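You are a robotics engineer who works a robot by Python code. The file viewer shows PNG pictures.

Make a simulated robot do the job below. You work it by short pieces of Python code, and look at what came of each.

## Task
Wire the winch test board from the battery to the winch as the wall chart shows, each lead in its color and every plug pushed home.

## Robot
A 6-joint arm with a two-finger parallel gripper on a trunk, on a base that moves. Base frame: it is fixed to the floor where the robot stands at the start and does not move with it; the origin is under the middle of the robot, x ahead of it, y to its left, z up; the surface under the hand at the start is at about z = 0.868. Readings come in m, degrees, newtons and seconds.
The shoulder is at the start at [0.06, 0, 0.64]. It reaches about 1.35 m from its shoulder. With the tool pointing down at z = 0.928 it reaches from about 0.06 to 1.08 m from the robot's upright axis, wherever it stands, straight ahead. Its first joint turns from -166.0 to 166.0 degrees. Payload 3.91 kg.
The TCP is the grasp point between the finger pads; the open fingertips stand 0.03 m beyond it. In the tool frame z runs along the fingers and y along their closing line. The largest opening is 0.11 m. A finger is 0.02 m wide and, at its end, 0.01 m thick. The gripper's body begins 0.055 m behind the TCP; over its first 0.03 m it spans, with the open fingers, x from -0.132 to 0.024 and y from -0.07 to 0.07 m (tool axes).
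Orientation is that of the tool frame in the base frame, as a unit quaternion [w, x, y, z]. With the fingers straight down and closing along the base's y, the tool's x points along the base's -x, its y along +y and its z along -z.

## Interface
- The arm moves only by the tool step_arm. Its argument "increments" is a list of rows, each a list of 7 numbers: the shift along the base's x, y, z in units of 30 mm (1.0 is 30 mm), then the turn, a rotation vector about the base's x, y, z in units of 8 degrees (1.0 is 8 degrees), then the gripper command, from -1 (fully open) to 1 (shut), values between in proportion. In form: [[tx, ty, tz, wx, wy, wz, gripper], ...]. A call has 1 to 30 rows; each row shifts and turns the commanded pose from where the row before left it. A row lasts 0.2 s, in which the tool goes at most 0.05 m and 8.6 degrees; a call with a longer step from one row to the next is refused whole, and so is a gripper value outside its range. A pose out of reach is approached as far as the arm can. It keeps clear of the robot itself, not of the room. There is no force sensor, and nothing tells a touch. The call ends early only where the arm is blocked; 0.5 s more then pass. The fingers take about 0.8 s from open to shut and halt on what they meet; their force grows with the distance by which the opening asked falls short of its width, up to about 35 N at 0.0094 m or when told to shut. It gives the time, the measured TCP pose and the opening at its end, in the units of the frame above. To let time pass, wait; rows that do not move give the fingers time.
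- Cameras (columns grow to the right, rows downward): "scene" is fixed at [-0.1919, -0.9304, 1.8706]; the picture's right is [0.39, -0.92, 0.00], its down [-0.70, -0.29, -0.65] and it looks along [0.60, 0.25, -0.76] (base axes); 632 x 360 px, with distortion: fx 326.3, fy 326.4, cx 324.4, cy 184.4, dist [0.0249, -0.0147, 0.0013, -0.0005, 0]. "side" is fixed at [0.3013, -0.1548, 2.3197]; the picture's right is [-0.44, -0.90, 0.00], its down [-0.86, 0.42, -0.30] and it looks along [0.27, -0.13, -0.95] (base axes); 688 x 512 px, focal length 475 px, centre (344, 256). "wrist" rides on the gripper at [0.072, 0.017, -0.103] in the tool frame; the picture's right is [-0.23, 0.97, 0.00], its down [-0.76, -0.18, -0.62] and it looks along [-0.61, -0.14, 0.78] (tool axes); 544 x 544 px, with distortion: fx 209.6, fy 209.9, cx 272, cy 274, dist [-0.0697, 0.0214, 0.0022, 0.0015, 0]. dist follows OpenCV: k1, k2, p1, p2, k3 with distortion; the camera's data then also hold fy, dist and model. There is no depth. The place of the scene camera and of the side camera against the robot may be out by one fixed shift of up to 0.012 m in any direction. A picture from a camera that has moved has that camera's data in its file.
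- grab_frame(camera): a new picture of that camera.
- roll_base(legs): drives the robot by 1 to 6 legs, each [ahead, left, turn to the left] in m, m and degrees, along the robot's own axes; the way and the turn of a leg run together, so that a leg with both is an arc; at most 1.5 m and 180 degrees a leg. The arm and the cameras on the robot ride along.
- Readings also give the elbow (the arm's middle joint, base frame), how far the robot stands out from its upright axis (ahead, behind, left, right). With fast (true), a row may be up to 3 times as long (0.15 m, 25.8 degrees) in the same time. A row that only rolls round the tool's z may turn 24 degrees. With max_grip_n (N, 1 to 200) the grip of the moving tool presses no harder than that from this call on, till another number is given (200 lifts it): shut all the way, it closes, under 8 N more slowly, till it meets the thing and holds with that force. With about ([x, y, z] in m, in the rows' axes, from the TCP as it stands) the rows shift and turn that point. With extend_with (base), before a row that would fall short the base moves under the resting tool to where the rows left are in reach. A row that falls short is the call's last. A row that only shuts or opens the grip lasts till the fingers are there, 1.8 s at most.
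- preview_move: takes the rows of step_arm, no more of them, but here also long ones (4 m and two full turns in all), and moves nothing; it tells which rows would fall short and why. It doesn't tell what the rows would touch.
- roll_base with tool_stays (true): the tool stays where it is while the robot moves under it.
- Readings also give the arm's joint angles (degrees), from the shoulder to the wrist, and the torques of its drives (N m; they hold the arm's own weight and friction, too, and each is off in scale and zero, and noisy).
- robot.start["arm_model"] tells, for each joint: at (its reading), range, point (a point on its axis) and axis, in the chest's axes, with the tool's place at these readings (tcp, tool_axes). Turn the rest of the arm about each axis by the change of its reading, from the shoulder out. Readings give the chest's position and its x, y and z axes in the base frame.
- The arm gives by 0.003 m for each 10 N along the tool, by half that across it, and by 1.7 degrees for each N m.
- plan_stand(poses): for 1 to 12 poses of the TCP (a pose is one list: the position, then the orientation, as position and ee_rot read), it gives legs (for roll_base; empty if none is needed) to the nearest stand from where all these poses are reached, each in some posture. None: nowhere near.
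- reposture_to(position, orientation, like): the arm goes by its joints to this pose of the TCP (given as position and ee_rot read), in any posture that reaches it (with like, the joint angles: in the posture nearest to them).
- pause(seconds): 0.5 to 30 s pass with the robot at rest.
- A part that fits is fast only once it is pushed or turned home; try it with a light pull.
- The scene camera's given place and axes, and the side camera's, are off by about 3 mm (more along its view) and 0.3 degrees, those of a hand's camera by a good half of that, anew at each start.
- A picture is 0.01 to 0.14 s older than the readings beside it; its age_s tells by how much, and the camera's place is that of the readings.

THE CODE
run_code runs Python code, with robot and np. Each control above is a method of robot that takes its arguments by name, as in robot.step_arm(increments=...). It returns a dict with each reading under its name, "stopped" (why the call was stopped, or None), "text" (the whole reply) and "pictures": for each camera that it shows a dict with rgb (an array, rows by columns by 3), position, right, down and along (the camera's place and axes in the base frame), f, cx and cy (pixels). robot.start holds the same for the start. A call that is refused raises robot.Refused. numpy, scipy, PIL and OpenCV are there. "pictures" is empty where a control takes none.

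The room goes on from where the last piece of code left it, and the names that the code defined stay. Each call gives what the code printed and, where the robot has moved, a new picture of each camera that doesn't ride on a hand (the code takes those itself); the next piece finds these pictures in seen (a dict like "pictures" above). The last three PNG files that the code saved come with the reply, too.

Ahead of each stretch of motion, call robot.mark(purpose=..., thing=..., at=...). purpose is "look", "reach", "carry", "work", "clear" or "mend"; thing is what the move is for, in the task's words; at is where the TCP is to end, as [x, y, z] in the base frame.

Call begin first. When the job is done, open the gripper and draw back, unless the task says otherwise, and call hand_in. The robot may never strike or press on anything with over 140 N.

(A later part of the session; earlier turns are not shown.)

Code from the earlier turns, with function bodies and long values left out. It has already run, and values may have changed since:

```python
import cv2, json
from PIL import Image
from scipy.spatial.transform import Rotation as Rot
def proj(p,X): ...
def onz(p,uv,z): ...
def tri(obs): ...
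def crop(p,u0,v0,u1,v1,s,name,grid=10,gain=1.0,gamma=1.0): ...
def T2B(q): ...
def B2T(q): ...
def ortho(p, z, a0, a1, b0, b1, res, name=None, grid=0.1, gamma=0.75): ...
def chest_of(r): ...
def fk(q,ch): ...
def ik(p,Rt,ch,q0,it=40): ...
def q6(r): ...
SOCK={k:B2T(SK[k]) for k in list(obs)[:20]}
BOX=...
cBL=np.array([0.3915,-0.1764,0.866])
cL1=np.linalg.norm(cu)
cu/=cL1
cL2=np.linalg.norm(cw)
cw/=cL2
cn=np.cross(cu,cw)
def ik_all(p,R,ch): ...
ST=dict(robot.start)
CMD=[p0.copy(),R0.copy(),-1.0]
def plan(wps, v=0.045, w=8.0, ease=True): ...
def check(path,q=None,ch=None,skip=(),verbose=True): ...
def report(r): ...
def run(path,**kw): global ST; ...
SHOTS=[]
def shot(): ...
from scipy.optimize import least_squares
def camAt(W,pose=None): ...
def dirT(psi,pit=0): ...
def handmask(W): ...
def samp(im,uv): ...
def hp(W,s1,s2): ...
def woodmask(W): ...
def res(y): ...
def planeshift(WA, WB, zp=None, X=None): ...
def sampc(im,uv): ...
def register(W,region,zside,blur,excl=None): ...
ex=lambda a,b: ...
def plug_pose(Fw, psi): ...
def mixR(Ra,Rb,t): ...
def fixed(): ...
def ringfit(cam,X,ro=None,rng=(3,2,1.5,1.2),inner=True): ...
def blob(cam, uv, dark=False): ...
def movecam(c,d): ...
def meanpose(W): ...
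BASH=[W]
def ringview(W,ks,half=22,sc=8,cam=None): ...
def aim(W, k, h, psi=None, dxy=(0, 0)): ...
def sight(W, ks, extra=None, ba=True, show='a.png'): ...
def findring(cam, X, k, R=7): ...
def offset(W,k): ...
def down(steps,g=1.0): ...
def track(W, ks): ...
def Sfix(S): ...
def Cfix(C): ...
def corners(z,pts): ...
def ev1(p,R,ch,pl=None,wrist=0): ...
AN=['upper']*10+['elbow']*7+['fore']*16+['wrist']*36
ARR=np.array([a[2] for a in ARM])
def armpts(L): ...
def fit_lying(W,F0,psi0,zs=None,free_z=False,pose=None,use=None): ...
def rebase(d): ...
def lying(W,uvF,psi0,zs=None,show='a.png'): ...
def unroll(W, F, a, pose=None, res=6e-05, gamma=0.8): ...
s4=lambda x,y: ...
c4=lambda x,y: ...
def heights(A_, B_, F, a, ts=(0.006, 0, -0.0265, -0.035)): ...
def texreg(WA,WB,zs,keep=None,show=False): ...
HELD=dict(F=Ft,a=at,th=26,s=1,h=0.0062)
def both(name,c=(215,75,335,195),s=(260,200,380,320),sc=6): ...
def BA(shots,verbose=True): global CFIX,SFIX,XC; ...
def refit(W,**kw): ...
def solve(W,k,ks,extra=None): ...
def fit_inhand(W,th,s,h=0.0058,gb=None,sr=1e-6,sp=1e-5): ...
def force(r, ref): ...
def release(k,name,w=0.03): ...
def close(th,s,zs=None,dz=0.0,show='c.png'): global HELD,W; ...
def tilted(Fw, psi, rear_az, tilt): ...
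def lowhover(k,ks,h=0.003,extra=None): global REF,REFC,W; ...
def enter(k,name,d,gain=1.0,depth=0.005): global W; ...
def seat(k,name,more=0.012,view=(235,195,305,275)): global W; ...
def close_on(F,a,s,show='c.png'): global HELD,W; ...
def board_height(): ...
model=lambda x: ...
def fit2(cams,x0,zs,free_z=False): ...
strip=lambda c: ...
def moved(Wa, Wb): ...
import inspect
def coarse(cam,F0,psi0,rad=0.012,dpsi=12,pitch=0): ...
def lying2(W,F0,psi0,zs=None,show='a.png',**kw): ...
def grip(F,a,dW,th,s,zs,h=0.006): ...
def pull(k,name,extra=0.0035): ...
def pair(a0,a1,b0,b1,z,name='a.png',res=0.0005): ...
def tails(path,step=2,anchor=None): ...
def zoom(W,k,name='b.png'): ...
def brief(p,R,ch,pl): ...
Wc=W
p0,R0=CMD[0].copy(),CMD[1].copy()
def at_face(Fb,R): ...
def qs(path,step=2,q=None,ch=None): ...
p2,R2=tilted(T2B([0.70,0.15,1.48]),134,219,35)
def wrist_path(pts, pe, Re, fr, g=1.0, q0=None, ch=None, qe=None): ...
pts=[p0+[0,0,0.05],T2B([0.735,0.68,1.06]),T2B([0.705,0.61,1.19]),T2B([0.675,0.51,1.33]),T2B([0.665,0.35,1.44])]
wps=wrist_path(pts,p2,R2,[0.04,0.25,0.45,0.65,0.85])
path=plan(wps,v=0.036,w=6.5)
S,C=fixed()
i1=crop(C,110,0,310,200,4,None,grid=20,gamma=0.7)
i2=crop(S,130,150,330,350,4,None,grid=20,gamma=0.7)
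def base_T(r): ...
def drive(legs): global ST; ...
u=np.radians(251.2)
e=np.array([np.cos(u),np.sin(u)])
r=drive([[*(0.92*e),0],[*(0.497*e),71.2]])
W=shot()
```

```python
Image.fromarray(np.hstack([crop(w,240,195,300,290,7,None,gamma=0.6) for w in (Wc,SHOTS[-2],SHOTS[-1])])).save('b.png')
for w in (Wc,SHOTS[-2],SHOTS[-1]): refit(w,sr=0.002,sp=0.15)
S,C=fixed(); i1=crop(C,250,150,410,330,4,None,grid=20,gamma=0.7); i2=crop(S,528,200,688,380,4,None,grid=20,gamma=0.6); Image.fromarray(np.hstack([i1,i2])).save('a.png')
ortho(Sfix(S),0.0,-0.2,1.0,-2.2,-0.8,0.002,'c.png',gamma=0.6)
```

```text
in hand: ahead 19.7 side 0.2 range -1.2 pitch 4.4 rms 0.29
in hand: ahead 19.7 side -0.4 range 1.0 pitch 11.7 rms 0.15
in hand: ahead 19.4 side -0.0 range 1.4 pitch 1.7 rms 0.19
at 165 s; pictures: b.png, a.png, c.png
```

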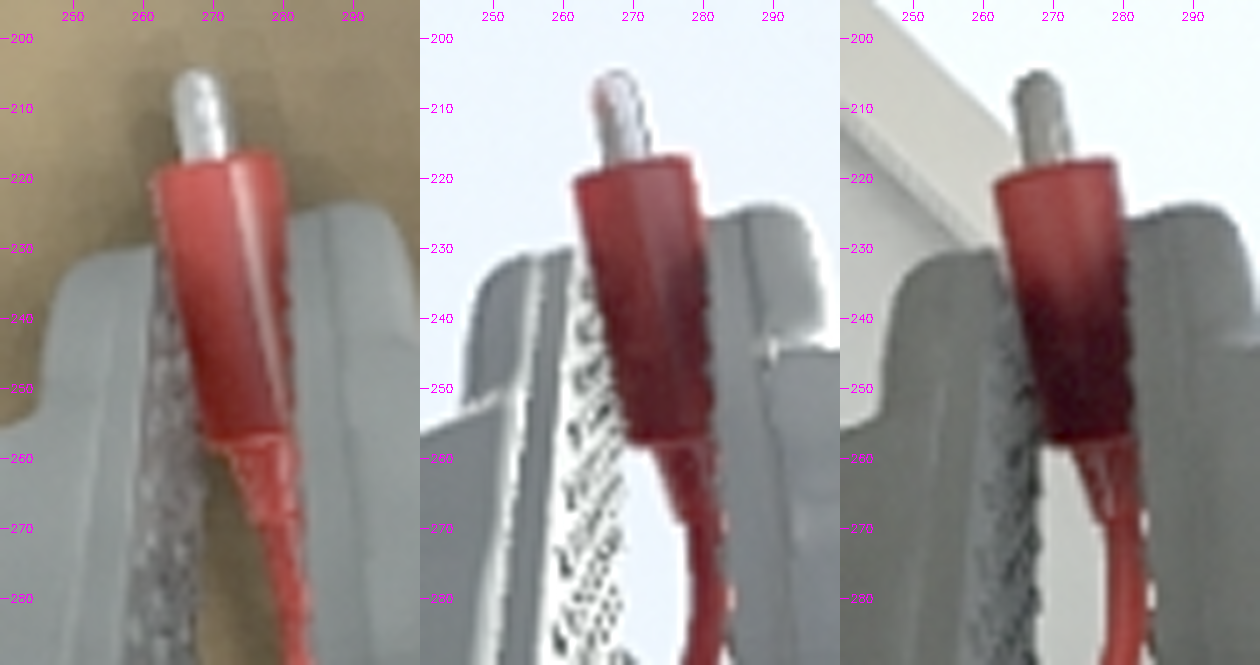

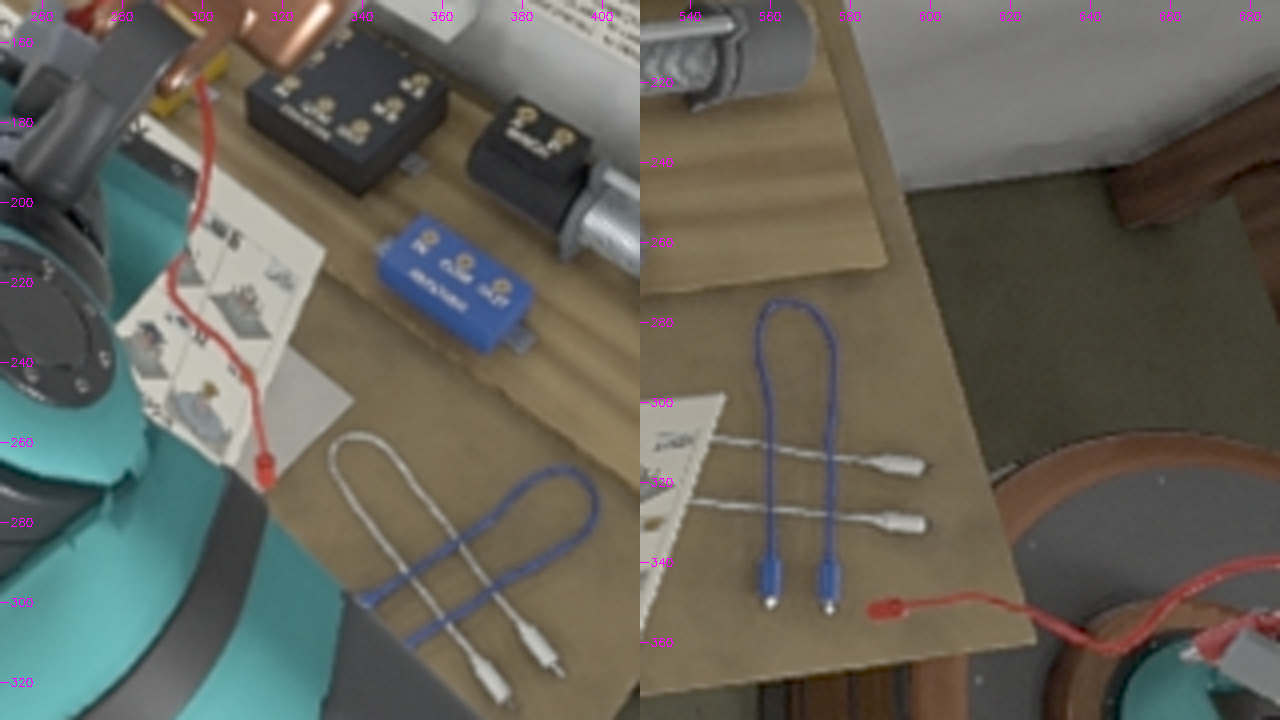

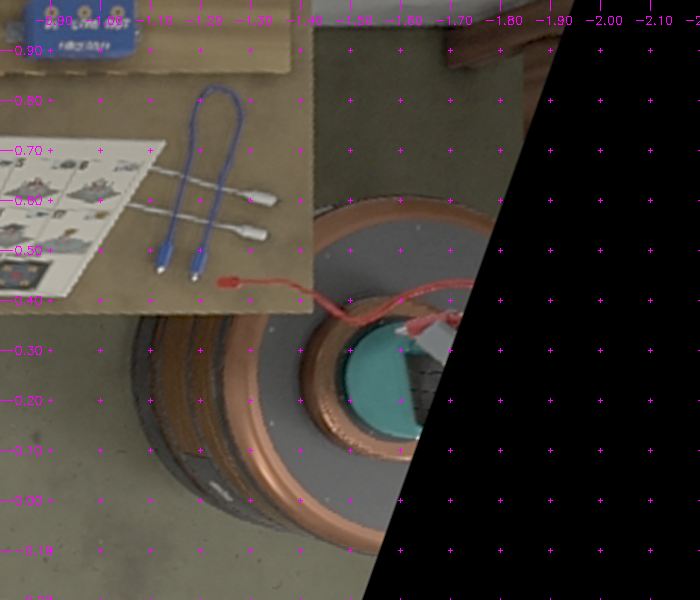

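```python
X,e=tri([(Cfix(C),np.array([315.7,267.])),(Sfix(S),np.array([589.,351.5]))]); Fh=B2T(CMD[0]+CMD[1]@HELD['F']); print(B2T(X),e,'held',Fh,'rel',B2T(X)-Fh)
for uc,us in(((311,243),(610,348.5)),((292.5,222),(645,361))):
    X,e=tri([(Cfix(C),np.array(uc,float)),(Sfix(S),np.array(us,float))]); print(B2T(X)-Fh,e)
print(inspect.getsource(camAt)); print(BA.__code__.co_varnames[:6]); src=inspect.getsource(BA); print(src[:2600])
```

```text
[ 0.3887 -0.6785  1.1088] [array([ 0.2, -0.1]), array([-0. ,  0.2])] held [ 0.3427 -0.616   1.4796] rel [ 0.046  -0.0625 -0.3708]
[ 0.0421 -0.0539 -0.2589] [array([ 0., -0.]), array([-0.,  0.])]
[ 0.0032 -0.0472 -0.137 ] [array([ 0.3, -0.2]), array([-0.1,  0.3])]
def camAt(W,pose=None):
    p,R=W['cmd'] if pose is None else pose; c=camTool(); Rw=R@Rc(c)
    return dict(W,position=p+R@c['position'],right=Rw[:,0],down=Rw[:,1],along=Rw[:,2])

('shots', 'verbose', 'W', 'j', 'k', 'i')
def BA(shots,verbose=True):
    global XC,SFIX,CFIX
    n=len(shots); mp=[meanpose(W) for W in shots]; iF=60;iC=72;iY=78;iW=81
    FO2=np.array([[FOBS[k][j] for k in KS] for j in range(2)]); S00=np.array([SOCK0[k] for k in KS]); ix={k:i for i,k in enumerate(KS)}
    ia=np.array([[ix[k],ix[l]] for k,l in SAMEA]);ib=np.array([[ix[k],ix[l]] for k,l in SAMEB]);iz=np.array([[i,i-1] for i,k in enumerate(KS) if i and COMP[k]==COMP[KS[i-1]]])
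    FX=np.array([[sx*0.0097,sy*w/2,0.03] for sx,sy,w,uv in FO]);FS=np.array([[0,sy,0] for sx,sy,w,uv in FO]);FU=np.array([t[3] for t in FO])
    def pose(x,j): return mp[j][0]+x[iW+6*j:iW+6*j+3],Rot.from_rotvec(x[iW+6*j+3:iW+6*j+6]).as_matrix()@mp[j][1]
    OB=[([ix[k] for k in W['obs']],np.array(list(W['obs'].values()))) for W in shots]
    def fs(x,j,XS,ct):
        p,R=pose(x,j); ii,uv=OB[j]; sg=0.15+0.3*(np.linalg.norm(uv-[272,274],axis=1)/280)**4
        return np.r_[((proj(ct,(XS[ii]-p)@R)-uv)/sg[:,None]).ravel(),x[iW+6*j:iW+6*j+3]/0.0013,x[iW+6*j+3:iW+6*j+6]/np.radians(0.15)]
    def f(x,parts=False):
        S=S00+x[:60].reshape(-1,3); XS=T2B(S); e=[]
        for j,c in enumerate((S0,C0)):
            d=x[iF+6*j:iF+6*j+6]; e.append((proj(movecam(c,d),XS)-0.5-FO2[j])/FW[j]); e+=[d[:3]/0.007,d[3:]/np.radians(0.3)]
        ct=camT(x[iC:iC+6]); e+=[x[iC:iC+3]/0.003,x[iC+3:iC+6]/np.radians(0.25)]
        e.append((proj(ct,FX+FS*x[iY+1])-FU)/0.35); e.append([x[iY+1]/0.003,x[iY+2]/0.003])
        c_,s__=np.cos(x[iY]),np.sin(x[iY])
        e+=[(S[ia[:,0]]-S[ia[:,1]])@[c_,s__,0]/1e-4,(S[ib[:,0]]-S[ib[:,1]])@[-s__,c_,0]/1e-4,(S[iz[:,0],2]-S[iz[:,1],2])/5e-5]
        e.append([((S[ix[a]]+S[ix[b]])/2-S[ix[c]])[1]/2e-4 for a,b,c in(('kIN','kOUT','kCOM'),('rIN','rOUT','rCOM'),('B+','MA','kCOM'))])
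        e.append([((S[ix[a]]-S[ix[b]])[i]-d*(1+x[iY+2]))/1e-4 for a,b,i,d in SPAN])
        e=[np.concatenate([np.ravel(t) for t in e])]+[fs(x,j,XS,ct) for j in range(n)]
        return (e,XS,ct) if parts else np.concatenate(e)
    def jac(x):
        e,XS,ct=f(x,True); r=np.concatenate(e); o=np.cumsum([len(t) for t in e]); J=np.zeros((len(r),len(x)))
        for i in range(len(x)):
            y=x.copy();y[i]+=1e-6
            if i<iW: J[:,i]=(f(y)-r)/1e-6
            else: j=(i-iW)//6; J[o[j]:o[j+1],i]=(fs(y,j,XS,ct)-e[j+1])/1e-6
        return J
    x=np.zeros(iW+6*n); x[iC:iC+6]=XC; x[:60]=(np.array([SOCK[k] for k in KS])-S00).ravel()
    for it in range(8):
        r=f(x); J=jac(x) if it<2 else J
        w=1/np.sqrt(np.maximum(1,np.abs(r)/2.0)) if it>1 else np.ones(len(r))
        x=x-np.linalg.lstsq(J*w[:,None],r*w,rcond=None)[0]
at 165 s; pictures: none, as the robot has not moved
```

```python
i1=crop(SHOTS[57],0,160,220,320,4,None,grid=20,gamma=0.8); i2=crop(SHOTS[58],0,180,180,340,4,None,grid=20,gamma=0.8); Image.fromarray(np.hstack([i1,i2])).save('a.png')
for i in(57,58): print(B2T(SHOTS[i]['position']))
print(B2T(cBL) if False else cBL,cu,cw,cn,cL1,cL2)
```

```text
[0.6309 0.2241 1.142 ]
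[0.79   0.2366 1.0169]
[ 0.3915 -0.1764  0.866 ] [-0.026  -0.9997  0.    ] [ 0.499  -0.013   0.8665] [-0.8662  0.0225  0.4991] 0.4237427993488503 0.30235712755559696
at 165 s; pictures: a.png
```

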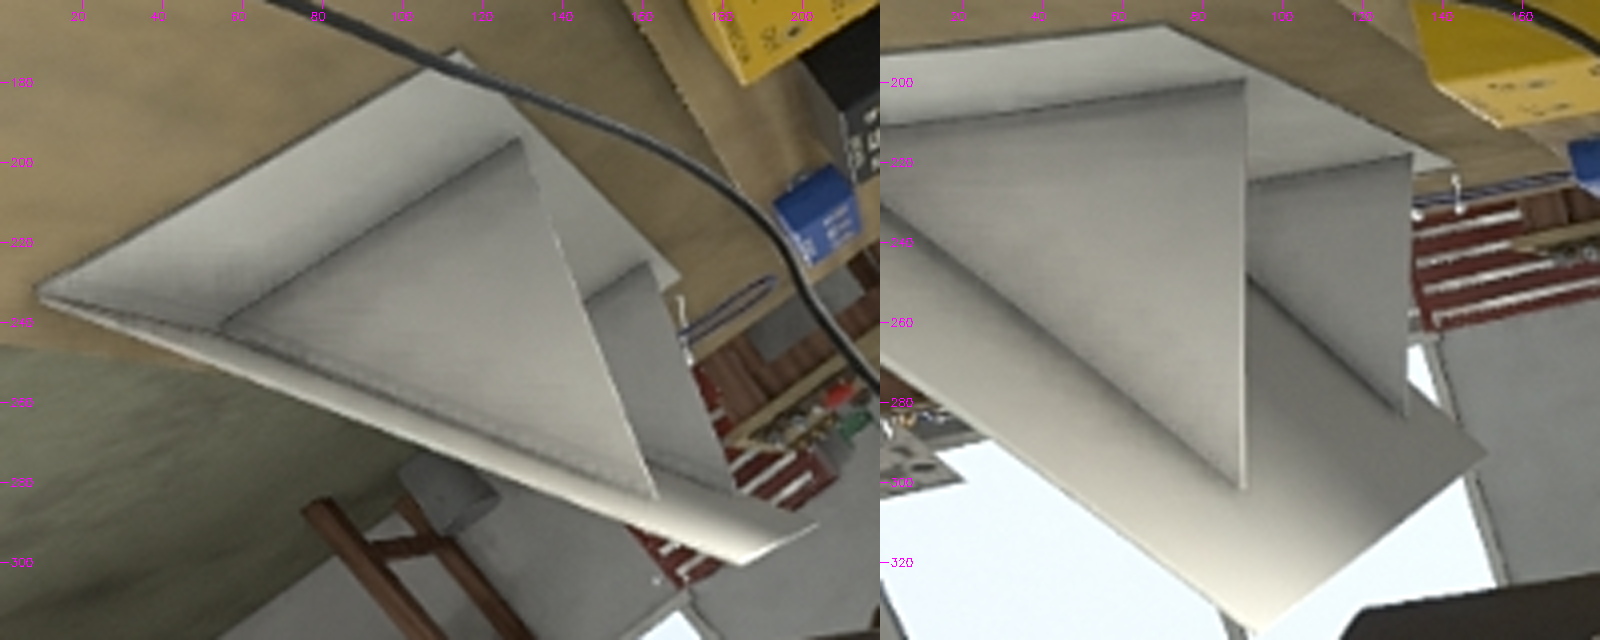

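```python
cA,cB=[camAt(SHOTS[i],meanpose(SHOTS[i])) for i in(57,58)]
for n,u1,u2 in(('foot L',(114,171.5),(71,185.5)),('foot R',(169.5,228),(142.5,220)),('rib1 low',(129.5,194),(90.5,198.7)),('rib1 top',(164,283.5),(90,301)),('rib2 low',(161,224.5),(132,217.5)),('top L',(185.5,300.5),(96,338)),('top R',(204,290),(151,292.5))):
    X,e=tri([(cA,np.array(u1,float)),(cB,np.array(u2,float))]); print(n,B2T(X),e, B2T(onz(cA,np.array(u1,float),0.865)) if 'top' not in n else '')
```

```text
foot L [ 0.5855 -0.1876  0.8606] [array([0.1, 0. ]), array([-0.1, -0. ])] [ 0.5861 -0.1809  0.865 ]
foot R [ 0.5731 -0.5995  0.8608] [array([-0.3, -0.1]), array([0.3, 0.2])] [ 0.5745 -0.5899  0.865 ]
rib1 low [ 0.5723 -0.2718  0.8612] [array([-0.5, -0.2]), array([0.5, 0.3])] [ 0.5735 -0.2666  0.865 ]
rib1 top [ 0.5138 -0.2665  1.0647] [array([-0.4, -0.1]), array([0.4, 0.2])] 
rib2 low [ 0.5634 -0.5258  0.8605] [array([-0.2, -0.1]), array([0.2, 0.1])] [ 0.5648 -0.5152  0.865 ]
top L [ 0.5432 -0.1909  1.1256] [array([-0., -0.]), array([0., 0.])] 
top R [ 0.5317 -0.603   1.1208] [array([-0.5, -0.1]), array([0.5, 0.3])]
at 165 s; pictures: none, as the robot has not moved
```

```python
for i,(b_,ae) in enumerate(((-0.27,0.574),(-0.522,0.567))):
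    for j,(z1,da) in enumerate(((0.90,0),(0.95,0.011),(1.0,0.025),(1.065,0.04))): BOX['rib%d%d'%(i,j)]=([0.50,b_-0.005,0.86],[ae-da,b_+0.005,z1])
def leg_to(a,b):
    a0,b0,h=base_T(ST); t=np.radians(h); da,db=a-a0,b-b0; return [da*np.cos(t)+db*np.sin(t),-da*np.sin(t)+db*np.cos(t),0]
r=drive([leg_to(0.575,-1.285)]); print(r['text'][-60:])
k='cOUT+'
for psi in(200,210,220,230): print(psi,ev1(*plug_pose(T2B(SOCK[k]),psi),chest_of(ST)))
psi=212; p3,R3=plug_pose(T2B(SOCK[k]+[0,0,0.036]),psi)
T=lambda Fb,tilt,ps=207,ra=290:(*tilted(T2B(Fb),ps,ra,tilt),1.)
wps=[T([0.575,-0.49,1.33],35),T([0.565,-0.48,1.257],35),T([0.645,-0.41,1.22],35),T([0.735,-0.31,1.13],30,210),T([0.762,-0.255,1.03],18,212),(p3,R3,1.)]
path=plan(wps,v=0.028,w=5); c=check(path); qs(path,3)
```

```text
t=167.5 TCP(bench) [ 0.633  -0.598   1.5018] err mm [-4.7 -2.7 -1.9] deg [-0.2  -0.02 -0.07] open 0.0117 q [ -9.    2.6  53.1 -54.   77.5  83.2] stopped None
base (bench) [ 0.576 -1.282 90.4  ]
-0.0029], [-0.9501, 0.3119, -0.0002], [0.0007, 0.0028, 1.0]]
200 hand=28 cam/rib00 | q=[  1  34  67 -63  67  91] arm=-7 wrist/rib03 self=36
210 hand=25 body/contactor | q=[  1  31  73 -64  57  88] arm=6 fore/card self=41
220 hand=21 body/contactor | q=[  3  28  78 -64  46  84] arm=20 fore/card self=46
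230 hand=21 body/contactor | q=[  5  25  82 -63  35  78] arm=38 fore/card self=51
n=29 hand 31 cam/card@19 arm 2 wrist/card@24 self 29 jm 38 dq 4 min|j6| 48 q [  2.  30.  71. -62.  56.  83.]
0 True [ 0.629 -0.587  1.494] [ -9.   3.  54. -54.  77.  84.] self 33 hand 255 housing/wall arm 208 upper/table
3 True [ 0.589 -0.547  1.436] [-13.   4.  61. -58.  75.  92.] self 31 hand 273 body/card arm 206 upper/table
6 True [ 0.562 -0.52   1.365] [-15.   3.  70. -62.  72. 101.] self 30 hand 199 body/card arm 207 upper/table
9 True [ 0.549 -0.509  1.285] [-16.   2.  80. -65.  68. 110.] self 29 hand 120 body/card arm 176 wrist/card
12 True [ 0.601 -0.461  1.254] [-10.   5.  80. -65.  62. 110.] self 33 hand 97 body/card arm 133 wrist/card
15 True [ 0.656 -0.41   1.224] [ -5.   9.  78. -64.  56. 108.] self 37 hand 63 cam/card arm 100 wrist/card
18 True [ 0.702 -0.36   1.18 ] [ -1.  13.  77. -64.  51. 106.] self 40 hand 32 cam/card arm 70 wrist/card
21 True [ 0.732 -0.312  1.121] [  2.  18.  76. -65.  48. 103.] self 42 hand 49 cam/card arm 32 wrist/card
24 True [ 0.744 -0.274  1.051] [  2.  23.  75. -65.  49.  97.] self 43 hand 76 cam/rib02 arm 2 wrist/card
27 True [ 0.745 -0.25   0.987] [  2.  29.  71. -62.  55.  85.] self 43 hand 52 cam/rib01 arm 5 fore/card
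28 True [ 0.745 -0.247  0.978] [  2.  30.  71. -62.  56.  83.] self 43 hand 49 cam/rib01 arm 4 fore/card
at 168 s; pictures: scene, side
```

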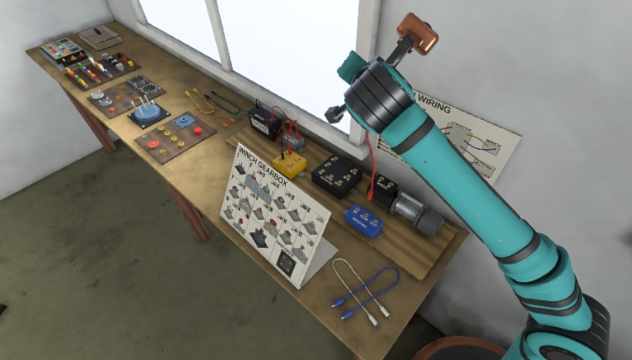

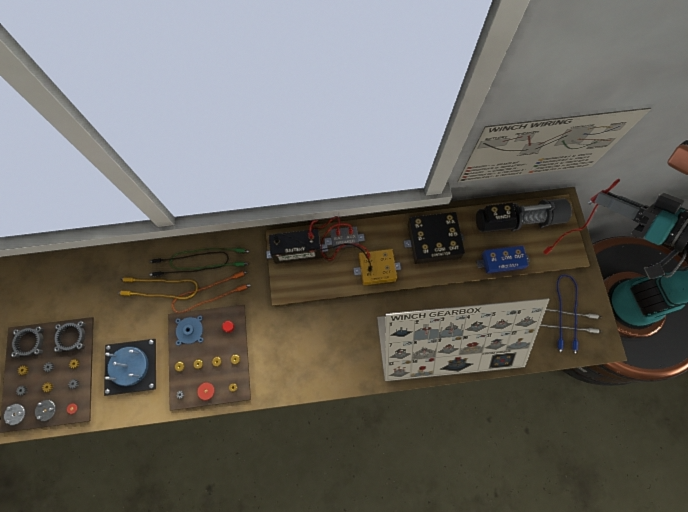

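```python
W=shot(); W['usecmd']=False; mp=meanpose(W); print('mean pose - cmd',B2T(mp[0]-CMD[0])*1e3)
cam=camAt(W,mp); im=W['rgb'].copy(); s=3; big=cv2.resize(im[:300,:330],None,fx=s,fy=s,interpolation=cv2.INTER_CUBIC)
for kk in SOCK:
    uv=proj(cam,T2B(SOCK[kk])); cv2.drawMarker(big,tuple(int(round(t)) for t in (uv+0.5)*s),(0,255,0),0,5)
Image.fromarray(big).save('b.png')
psi=224; p3,R3=plug_pose(T2B(SOCK[k]+[0,0,0.036]),psi)
wps=[T([0.575,-0.49,1.33],35),T([0.565,-0.48,1.257],35,210,292),T([0.645,-0.41,1.225],35,214,298),T([0.745,-0.31,1.135],32,219,305),T([0.77,-0.255,1.03],20,223,310),(p3,R3,1.)]
path=plan(wps,v=0.028,w=5); c=check(path); print(dict(zip(AN,ARR)))
```

```text
mean pose - cmd [-4.4163 -2.2299 -2.0038]
n=29 hand 57 body/contactor@28 arm 24 fore/card@28 self 30 jm 38 dq 4 min|j6| 35 q [  4.  26.  77. -61.  43.  77.]
{'upper': np.float64(0.075), 'elbow': np.float64(0.056), 'fore': np.float64(0.048), 'wrist': np.float64(0.036)}
at 170 s; pictures: b.png
```

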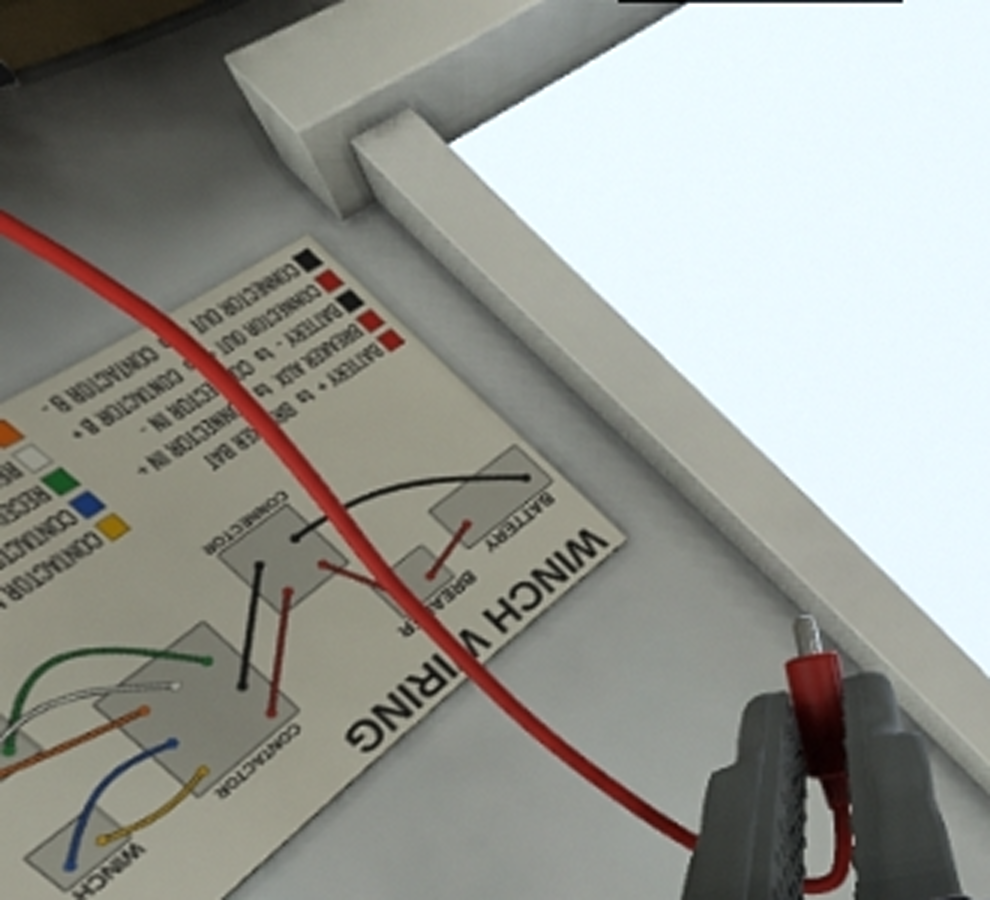

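```python
CMD[0]=CMD[0]+T2B([-0.0042,-0.0025,-0.0006]); CMD[1]=Rot.from_matrix([CMD[1],mp[1]]).mean().as_matrix()
path=plan(wps,v=0.028,w=5); c=check(path[:21]); run(path[:21]); rest=path[21:]
W=shot(); moved(Wc,W)
def overlay(W,name='b.png',s=2):
    cam=camAt(W,W.get('pose') or meanpose(W)); big=cv2.resize(W['rgb'][:400],None,fx=s,fy=s,interpolation=cv2.INTER_CUBIC)
    for kk in SOCK:
        X=T2B(SOCK[kk])
        if (X-cam['position'])@cam['along']>0.03:
            uv=proj(cam,X); cv2.drawMarker(big,tuple(int(round(t)) for t in (uv+0.5)*s),(0,255,0),0,3)
    Image.fromarray(big).save(name)
overlay(W)
S,C=both('a.png',c=(260,110,400,270),s=(350,190,550,350),sc=4)
```

```text
n=21 hand 58 cam/card@18 arm 81 wrist/card@20 self 30 jm 38 dq 4 min|j6| 36 q [  5.  15.  78. -54.  36.  93.]
t=177.4 TCP(bench) [ 0.7439 -0.3246  1.1394] err mm [ 1.5 -0.1 -0.8] deg [-0.17  0.21 -0.13] open 0.0117 q [  5.1  14.5  78.  -53.1  36.5  92.8] stopped None
shift in hand [-0.5 -0.1 -0.3] rms 0.18 opening 0.0114 0.0117
at 177 s; pictures: scene, side, b.png, a.png
```

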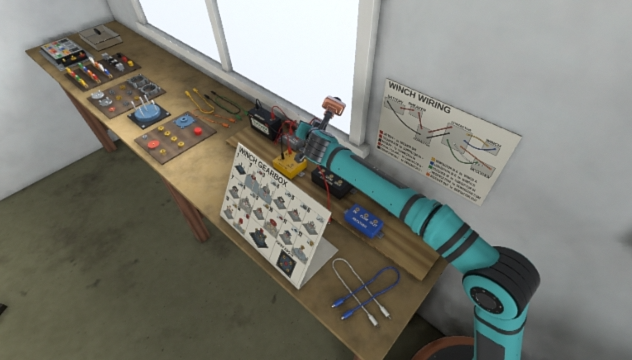

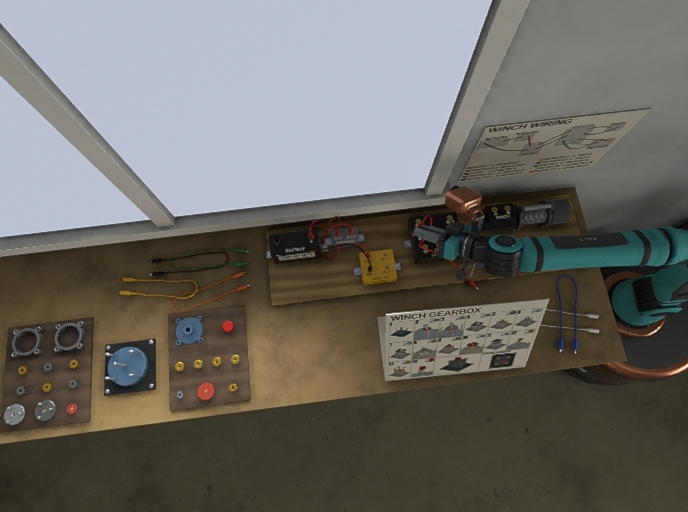

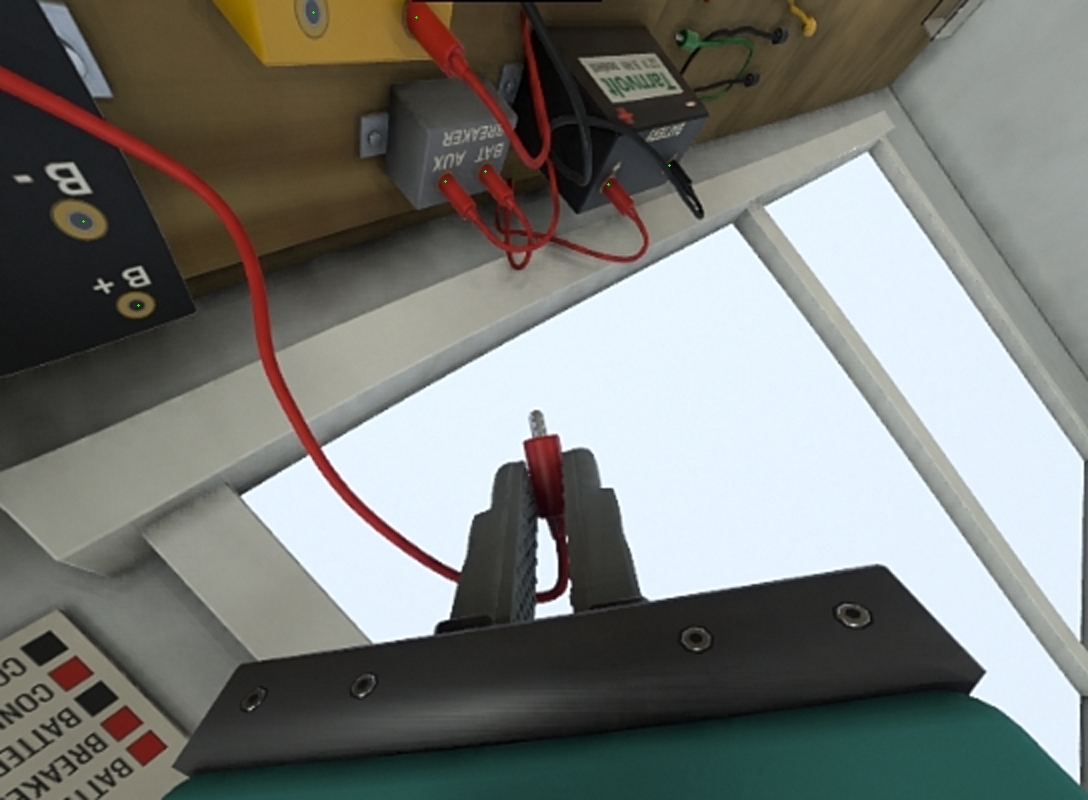

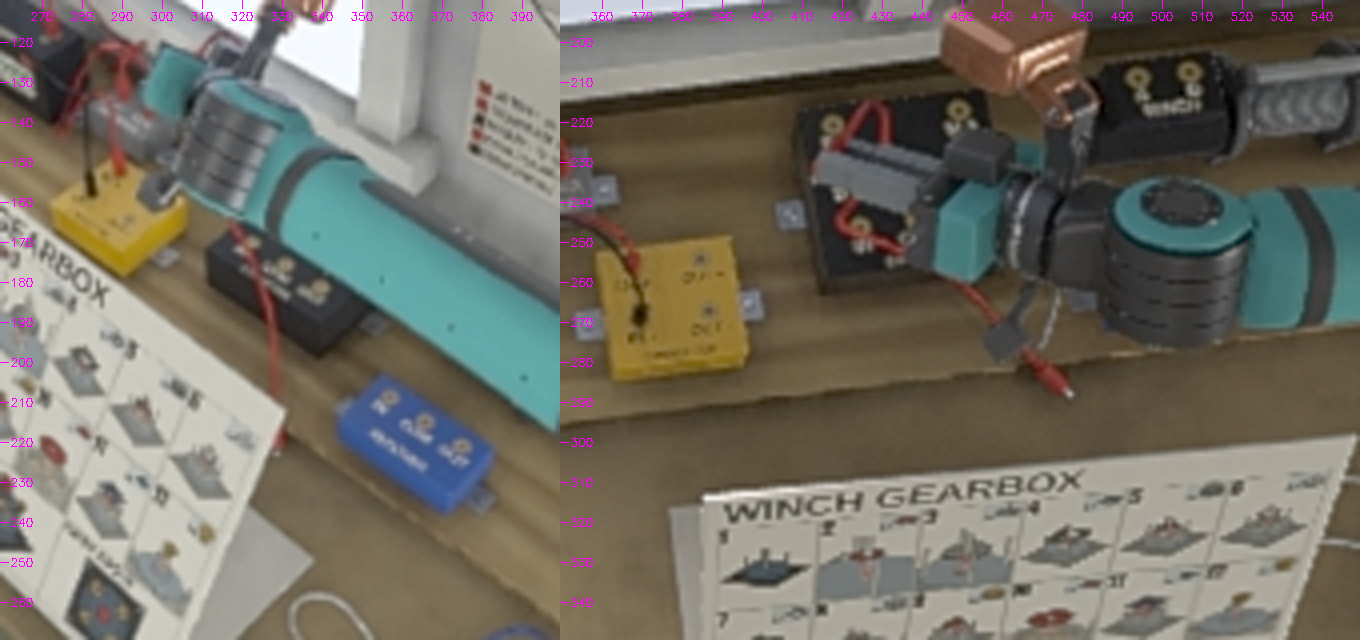

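```python
i1=crop(C,305,185,355,235,12,None,gamma=0.7); i2=crop(S,445,255,495,305,12,None,gamma=0.7); Image.fromarray(np.hstack([i1,i2])).save('a.png')
X,e=tri([(Cfix(C),np.array([328.8,222.7])),(Sfix(S),np.array([477.,288.3]))]); print(B2T(X),e, B2T(CMD[0]+CMD[1]@HELD['F']))
for uv in((467,278.5),(458,270),(450,261)): print(B2T(onz(Sfix(S),np.array(uv,float),0.88)))
```

```text
[ 0.6344 -0.5115  0.8647] [array([-0.1,  0.1]), array([ 0. , -0.2])] [ 0.7526 -0.2968  1.1152]
[ 0.6654 -0.4818  0.88  ]
[ 0.6961 -0.4593  0.88  ]
[ 0.7283 -0.44    0.88  ]
at 177 s; pictures: a.png
```

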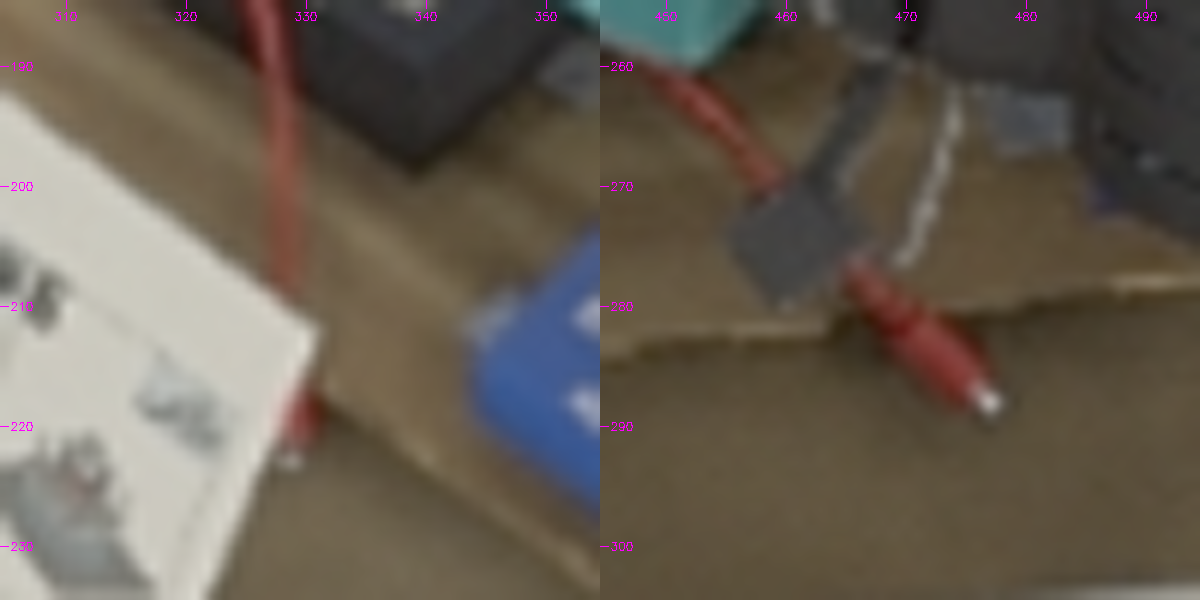

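```python
wps=[T([0.66,-0.37,1.225],33,220,302),T([0.545,-0.455,1.285],35,222,302),T([0.545,-0.458,1.252],35,224,304),T([0.615,-0.415,1.205],35,229,308),T([0.672,-0.378,1.135],34,234,312),T([0.718,-0.338,1.065],28,236,314),T([0.752,-0.275,0.995],15,230,312),(p3,R3,1.)]
path=plan(wps,v=0.026,w=5); c=check(path); qs(path,2)
```

```text
n=33 hand 14 cam/card@20 arm 24 fore/card@32 self 40 jm 54 dq 4 min|j6| 18 q [  3.  26.  76. -61.  43.  77.]
0 True [ 0.736 -0.33   1.151] [  4.  14.  78. -53.  37.  93.] self 48 hand 60 cam/card arm 84 wrist/card
2 True [ 0.709 -0.352  1.189] [  2.  12.  77. -53.  40.  93.] self 47 hand 54 cam/card arm 97 wrist/card
4 True [ 0.678 -0.377  1.223] [ -0.  10.  77. -54.  43.  94.] self 46 hand 67 cam/card arm 109 wrist/card
6 True [ 0.645 -0.403  1.251] [ -3.   7.  77. -55.  46.  95.] self 44 hand 90 cam/card arm 126 wrist/card
8 True [ 0.607 -0.43   1.273] [ -7.   5.  77. -56.  49.  97.] self 43 hand 118 cam/card arm 147 wrist/card
10 True [ 0.568 -0.458  1.292] [-10.   3.  78. -58.  52.  98.] self 41 hand 130 body/card arm 171 wrist/card
12 True [ 0.536 -0.487  1.301] [-14.   1.  80. -59.  54. 100.] self 40 hand 134 body/card arm 184 wrist/card
14 True [ 0.55  -0.481  1.257] [-12.  -1.  86. -61.  47. 102.] self 42 hand 91 body/card arm 136 wrist/card
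16 True [ 0.591 -0.457  1.238] [ -7.   0.  87. -58.  39. 100.] self 46 hand 85 cam/card arm 108 wrist/card
18 True [ 0.627 -0.436  1.208] [ -2.   1.  89. -57.  32.  98.] self 48 hand 44 cam/card arm 79 wrist/card
20 True [ 0.658 -0.417  1.171] [  1.   3.  92. -58.  25.  97.] self 50 hand 14 cam/card arm 62 wrist/card
22 True [ 0.686 -0.397  1.133] [  4.   5.  93. -58.  21.  95.] self 51 hand 32 cam/card arm 49 wrist/card
24 True [ 0.71  -0.373  1.095] [  6.   8.  93. -58.  18.  92.] self 52 hand 73 body/card arm 46 wrist/card
26 True [ 0.728 -0.34   1.059] [  6.  12.  90. -59.  22.  89.] self 52 hand 84 body/card arm 45 wrist/card
28 True [ 0.741 -0.303  1.026] [  6.  17.  86. -59.  28.  86.] self 51 hand 86 body/contactor arm 46 wrist/card
30 True [ 0.747 -0.272  0.997] [  4.  22.  80. -60.  37.  81.] self 50 hand 68 body/contactor arm 35 fore/card
32 True [ 0.748 -0.251  0.978] [  3.  26.  76. -61.  43.  77.] self 49 hand 57 body/contactor arm 24 fore/card
at 177 s; pictures: none, as the robot has not moved
```

```python
wps[3]=T([0.622,-0.412,1.208],35,231,310); wps[4]=T([0.682,-0.376,1.135],34,238,315)
path=plan(wps,v=0.026,w=5); c=check(path)
if c['hand']>0.02:
    robot.mark(purpose='mend',thing='red lead, lay its free plug clear of the board edge',at=[float(v) for v in path[26][0]])
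    run(path[:27]); rest=path[27:]
    W=shot(); moved(Wc,W); overlay(W)
    S,C=both('a.png',c=(280,150,380,270),s=(400,210,530,330),sc=6)
```

```text
n=33 hand 27 cam/card@20 arm 24 fore/card@32 self 40 jm 54 dq 5 min|j6| 17 q [  3.  26.  76. -61.  43.  77.]
t=183.4 TCP(bench) [ 0.7285 -0.3401  1.0581] err mm [ 0.9  0.8 -1.6] deg [-0.13 -0.02 -0.2 ] open 0.0117 q [  6.2  11.7  90.4 -58.6  22.   89. ] stopped None
shift in hand [-0.5 -0.1 -0.3] rms 0.16 opening 0.0114 0.0117
at 184 s; pictures: scene, side, b.png, a.png
```

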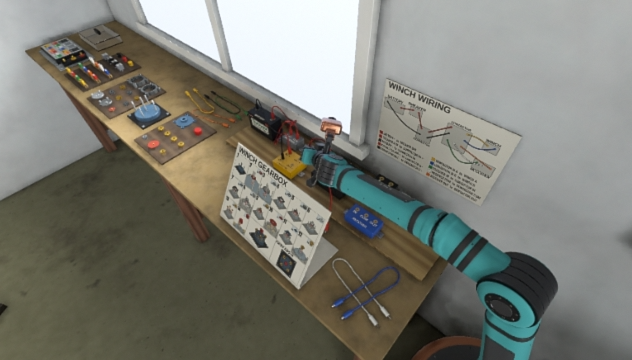

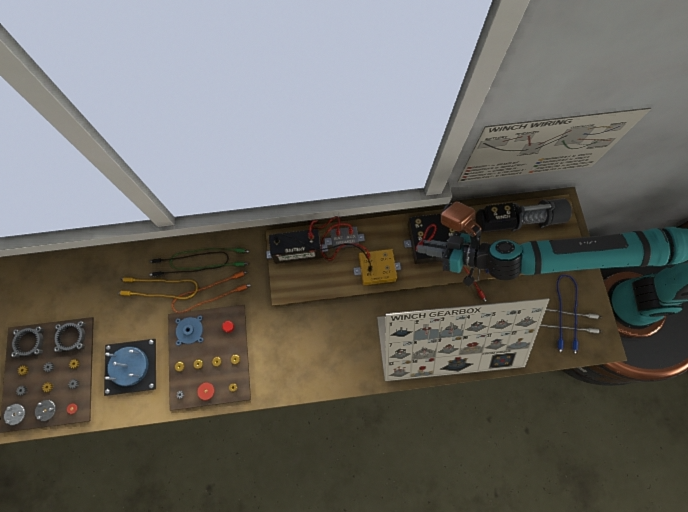

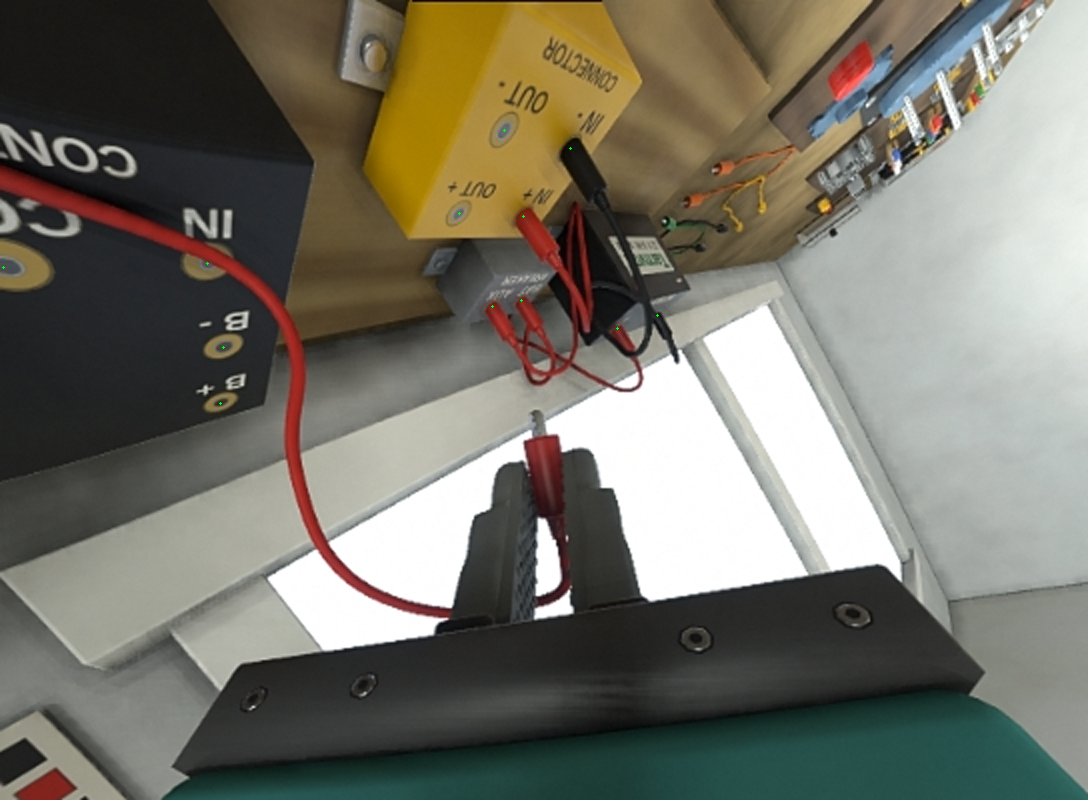

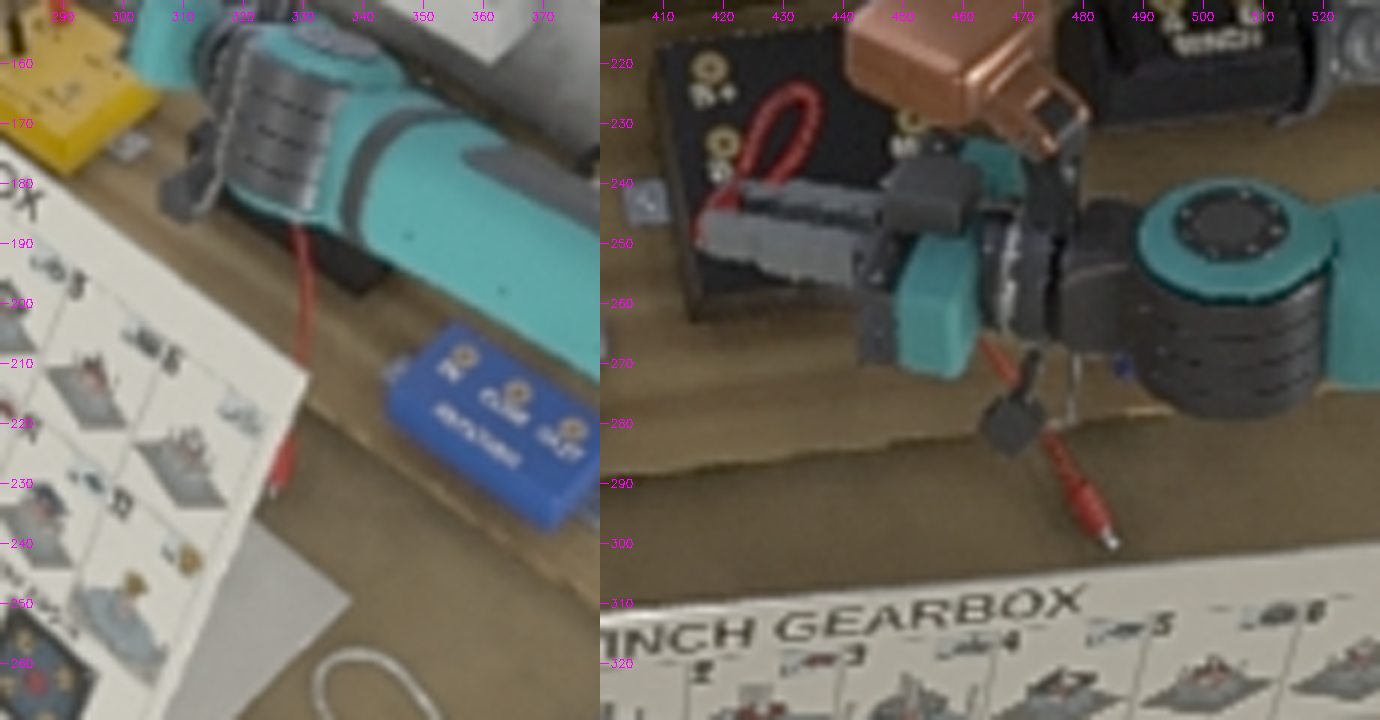

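```python
W['obs']={}; sight(W,['B+','B-','cOUT+','cOUT-']); BASH.append(W)
robot.mark(purpose='carry',thing='red lead, plug to connector OUT +',at=[float(v) for v in p3])
run(rest); W=shot(); moved(Wc,W); d=solve(W,k,['cOUT+','cOUT-']); overlay(W)
S,C=both('a.png',c=(280,150,380,270),s=(380,210,510,330),sc=6)
```

```text
B+ [ 0.5 -0.4] r 7.5 e 0.06 f 0.97; B- [ 0.6 -0.5] r 7.4 e 0.04 f 1.00; cOUT+ [0.1 0.2] r 8.0 e 0.07 f 1.00; cOUT- [0.1 0.2] r 7.8 e 0.07 f 1.00; 
t=186.0 TCP(bench) [ 0.7492 -0.2524  0.9762] err mm [ 0.8 -1.1 -1.7] deg [ 0.22 -0.12  0.07] open 0.0117 q [  3.7  25.5  77.3 -61.5  42.8  77.7] stopped None
shift in hand [-0.5 -0.1 -0.3] rms 0.19 opening 0.0114 0.0117
cOUT+ [1.9 1. ] r 8.1 e 0.10 f 1.00; cOUT- [3.  0.6] r 7.9 e 0.10 f 1.00; 
Traceback (most recent call last):
  File "code55", line 59, in solve
    rel=BA(BASH); Ft,at,tg,ct=refit(W); HELD.update(F=Ft,a=at); d=offset(W,k); print('sigma',rel(k),'pose-cmd',np.round(B2T(W['pose'][0]-W['cmd'][0])*1e3,1))
  File "code55", line 35, in BA
    r=f(x); J=jac(x) if it<2 else J
  File "code55", line 24, in f
    e=[np.concatenate([np.ravel(t) for t in e])]+[fs(x,j,XS,ct) for j in range(n)]
                                                  ~~^^^^^^^^^^^
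  File "code55", line 12, in fs
    p,R=pose(x,j); ii,uv=OB[j]; sg=0.15+0.3*(np.linalg.norm(uv-[272,274],axis=1)/280)**4
                                                            ~~^~~~~~~~~~
ValueError: operands could not be broadcast together with shapes (0,) (2,)
at 186 s; pictures: scene, side
```

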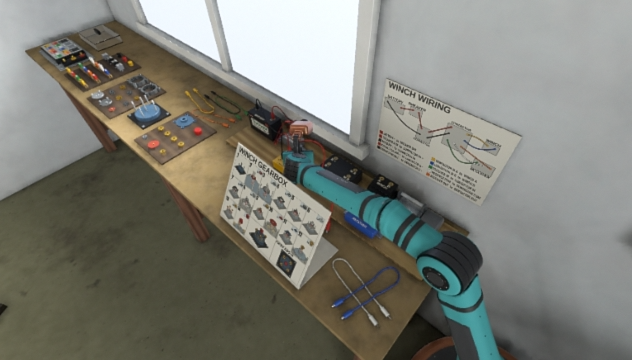

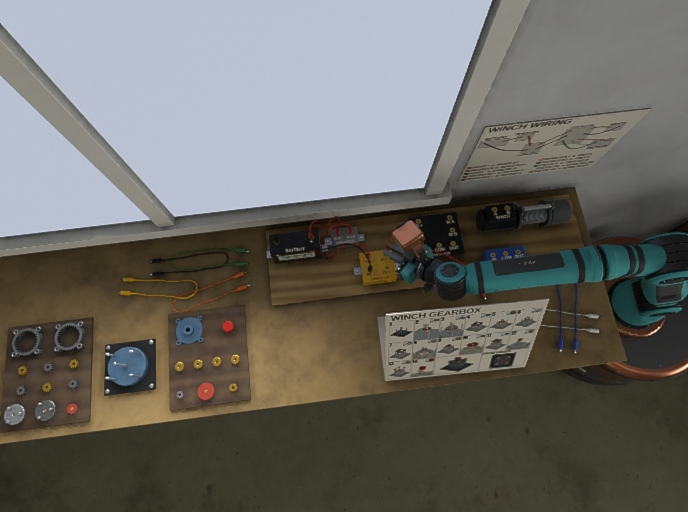

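```python
def sight(W,ks,extra=None,ba=True,show='a.png'):
    cam=camAt(W,W.get('pose') or meanpose(W)); W['obs']={}
    for k in ks:
        X=T2B(SOCK[k]); uv=proj(cam,X)
        if extra and k in extra: uv=np.array(extra[k],float)
        elif not(uv.min()>6 and uv.max()<538): continue
        else: uv=findring(cam,X,k)
        c,r,e,fr=ringfit(cam,onz(cam,uv,X[2]),rng=(2,1.5,1.2)); off=c-proj(cam,X)
        print(k,np.round(off,1),'r %.1f e %.2f f %.2f'%(r*1e3,e,fr),end='; ')
        if e<0.3 and fr>0.5 and 0.0066<r<0.0083 and np.linalg.norm(off)*np.linalg.norm(X-cam['position'])/210<0.006: W['obs'][k]=c
    print()
_BA=BA
def BA(shots,verbose=True): return _BA([w for w in shots if w.get('obs')],verbose)
sight(BASH[-2],['B+','B-','cOUT+','cOUT-']); d=solve(W,k,['cOUT+','cOUT-']); overlay(W)
S,C=both('a.png',c=(280,150,380,270),s=(380,210,510,330),sc=6); print(SOCK[k])
```

```text
B+ [ 0.5 -0.4] r 7.5 e 0.06 f 0.97; B- [ 0.6 -0.5] r 7.4 e 0.04 f 1.00; cOUT+ [0.1 0.2] r 8.0 e 0.07 f 1.00; cOUT- [0.1 0.2] r 7.8 e 0.07 f 1.00; 
cOUT+ [1.9 1. ] r 8.1 e 0.10 f 1.00; cOUT- [3.  0.6] r 7.9 e 0.10 f 1.00; 
rms 0.65 mount [ 0.4 -1.5  1. ] [ 0.14 -0.04 -0.09] scale 0.0017
shot 77 d [ 1.5  0.  -1.1] [-0.    0.07 -0.01] {'cOUT+': (0.0, -0.1), 'cOUT-': (-0.0, 0.1)}
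in hand: ahead 19.4 side 0.1 range 0.0 pitch 0.0 rms 0.19
pin tip - socket (mm) [ 2.1 -1.4 24.6] toward hand -0.5 sideways 2.5 axis [0.1 0.2]
sigma [0.5 0.5 0.3] pose-cmd [ 1.8 -1.3 -2.4]
[ 0.7657 -0.2339  0.9122]
at 186 s; pictures: c.png, b.png, a.png
```

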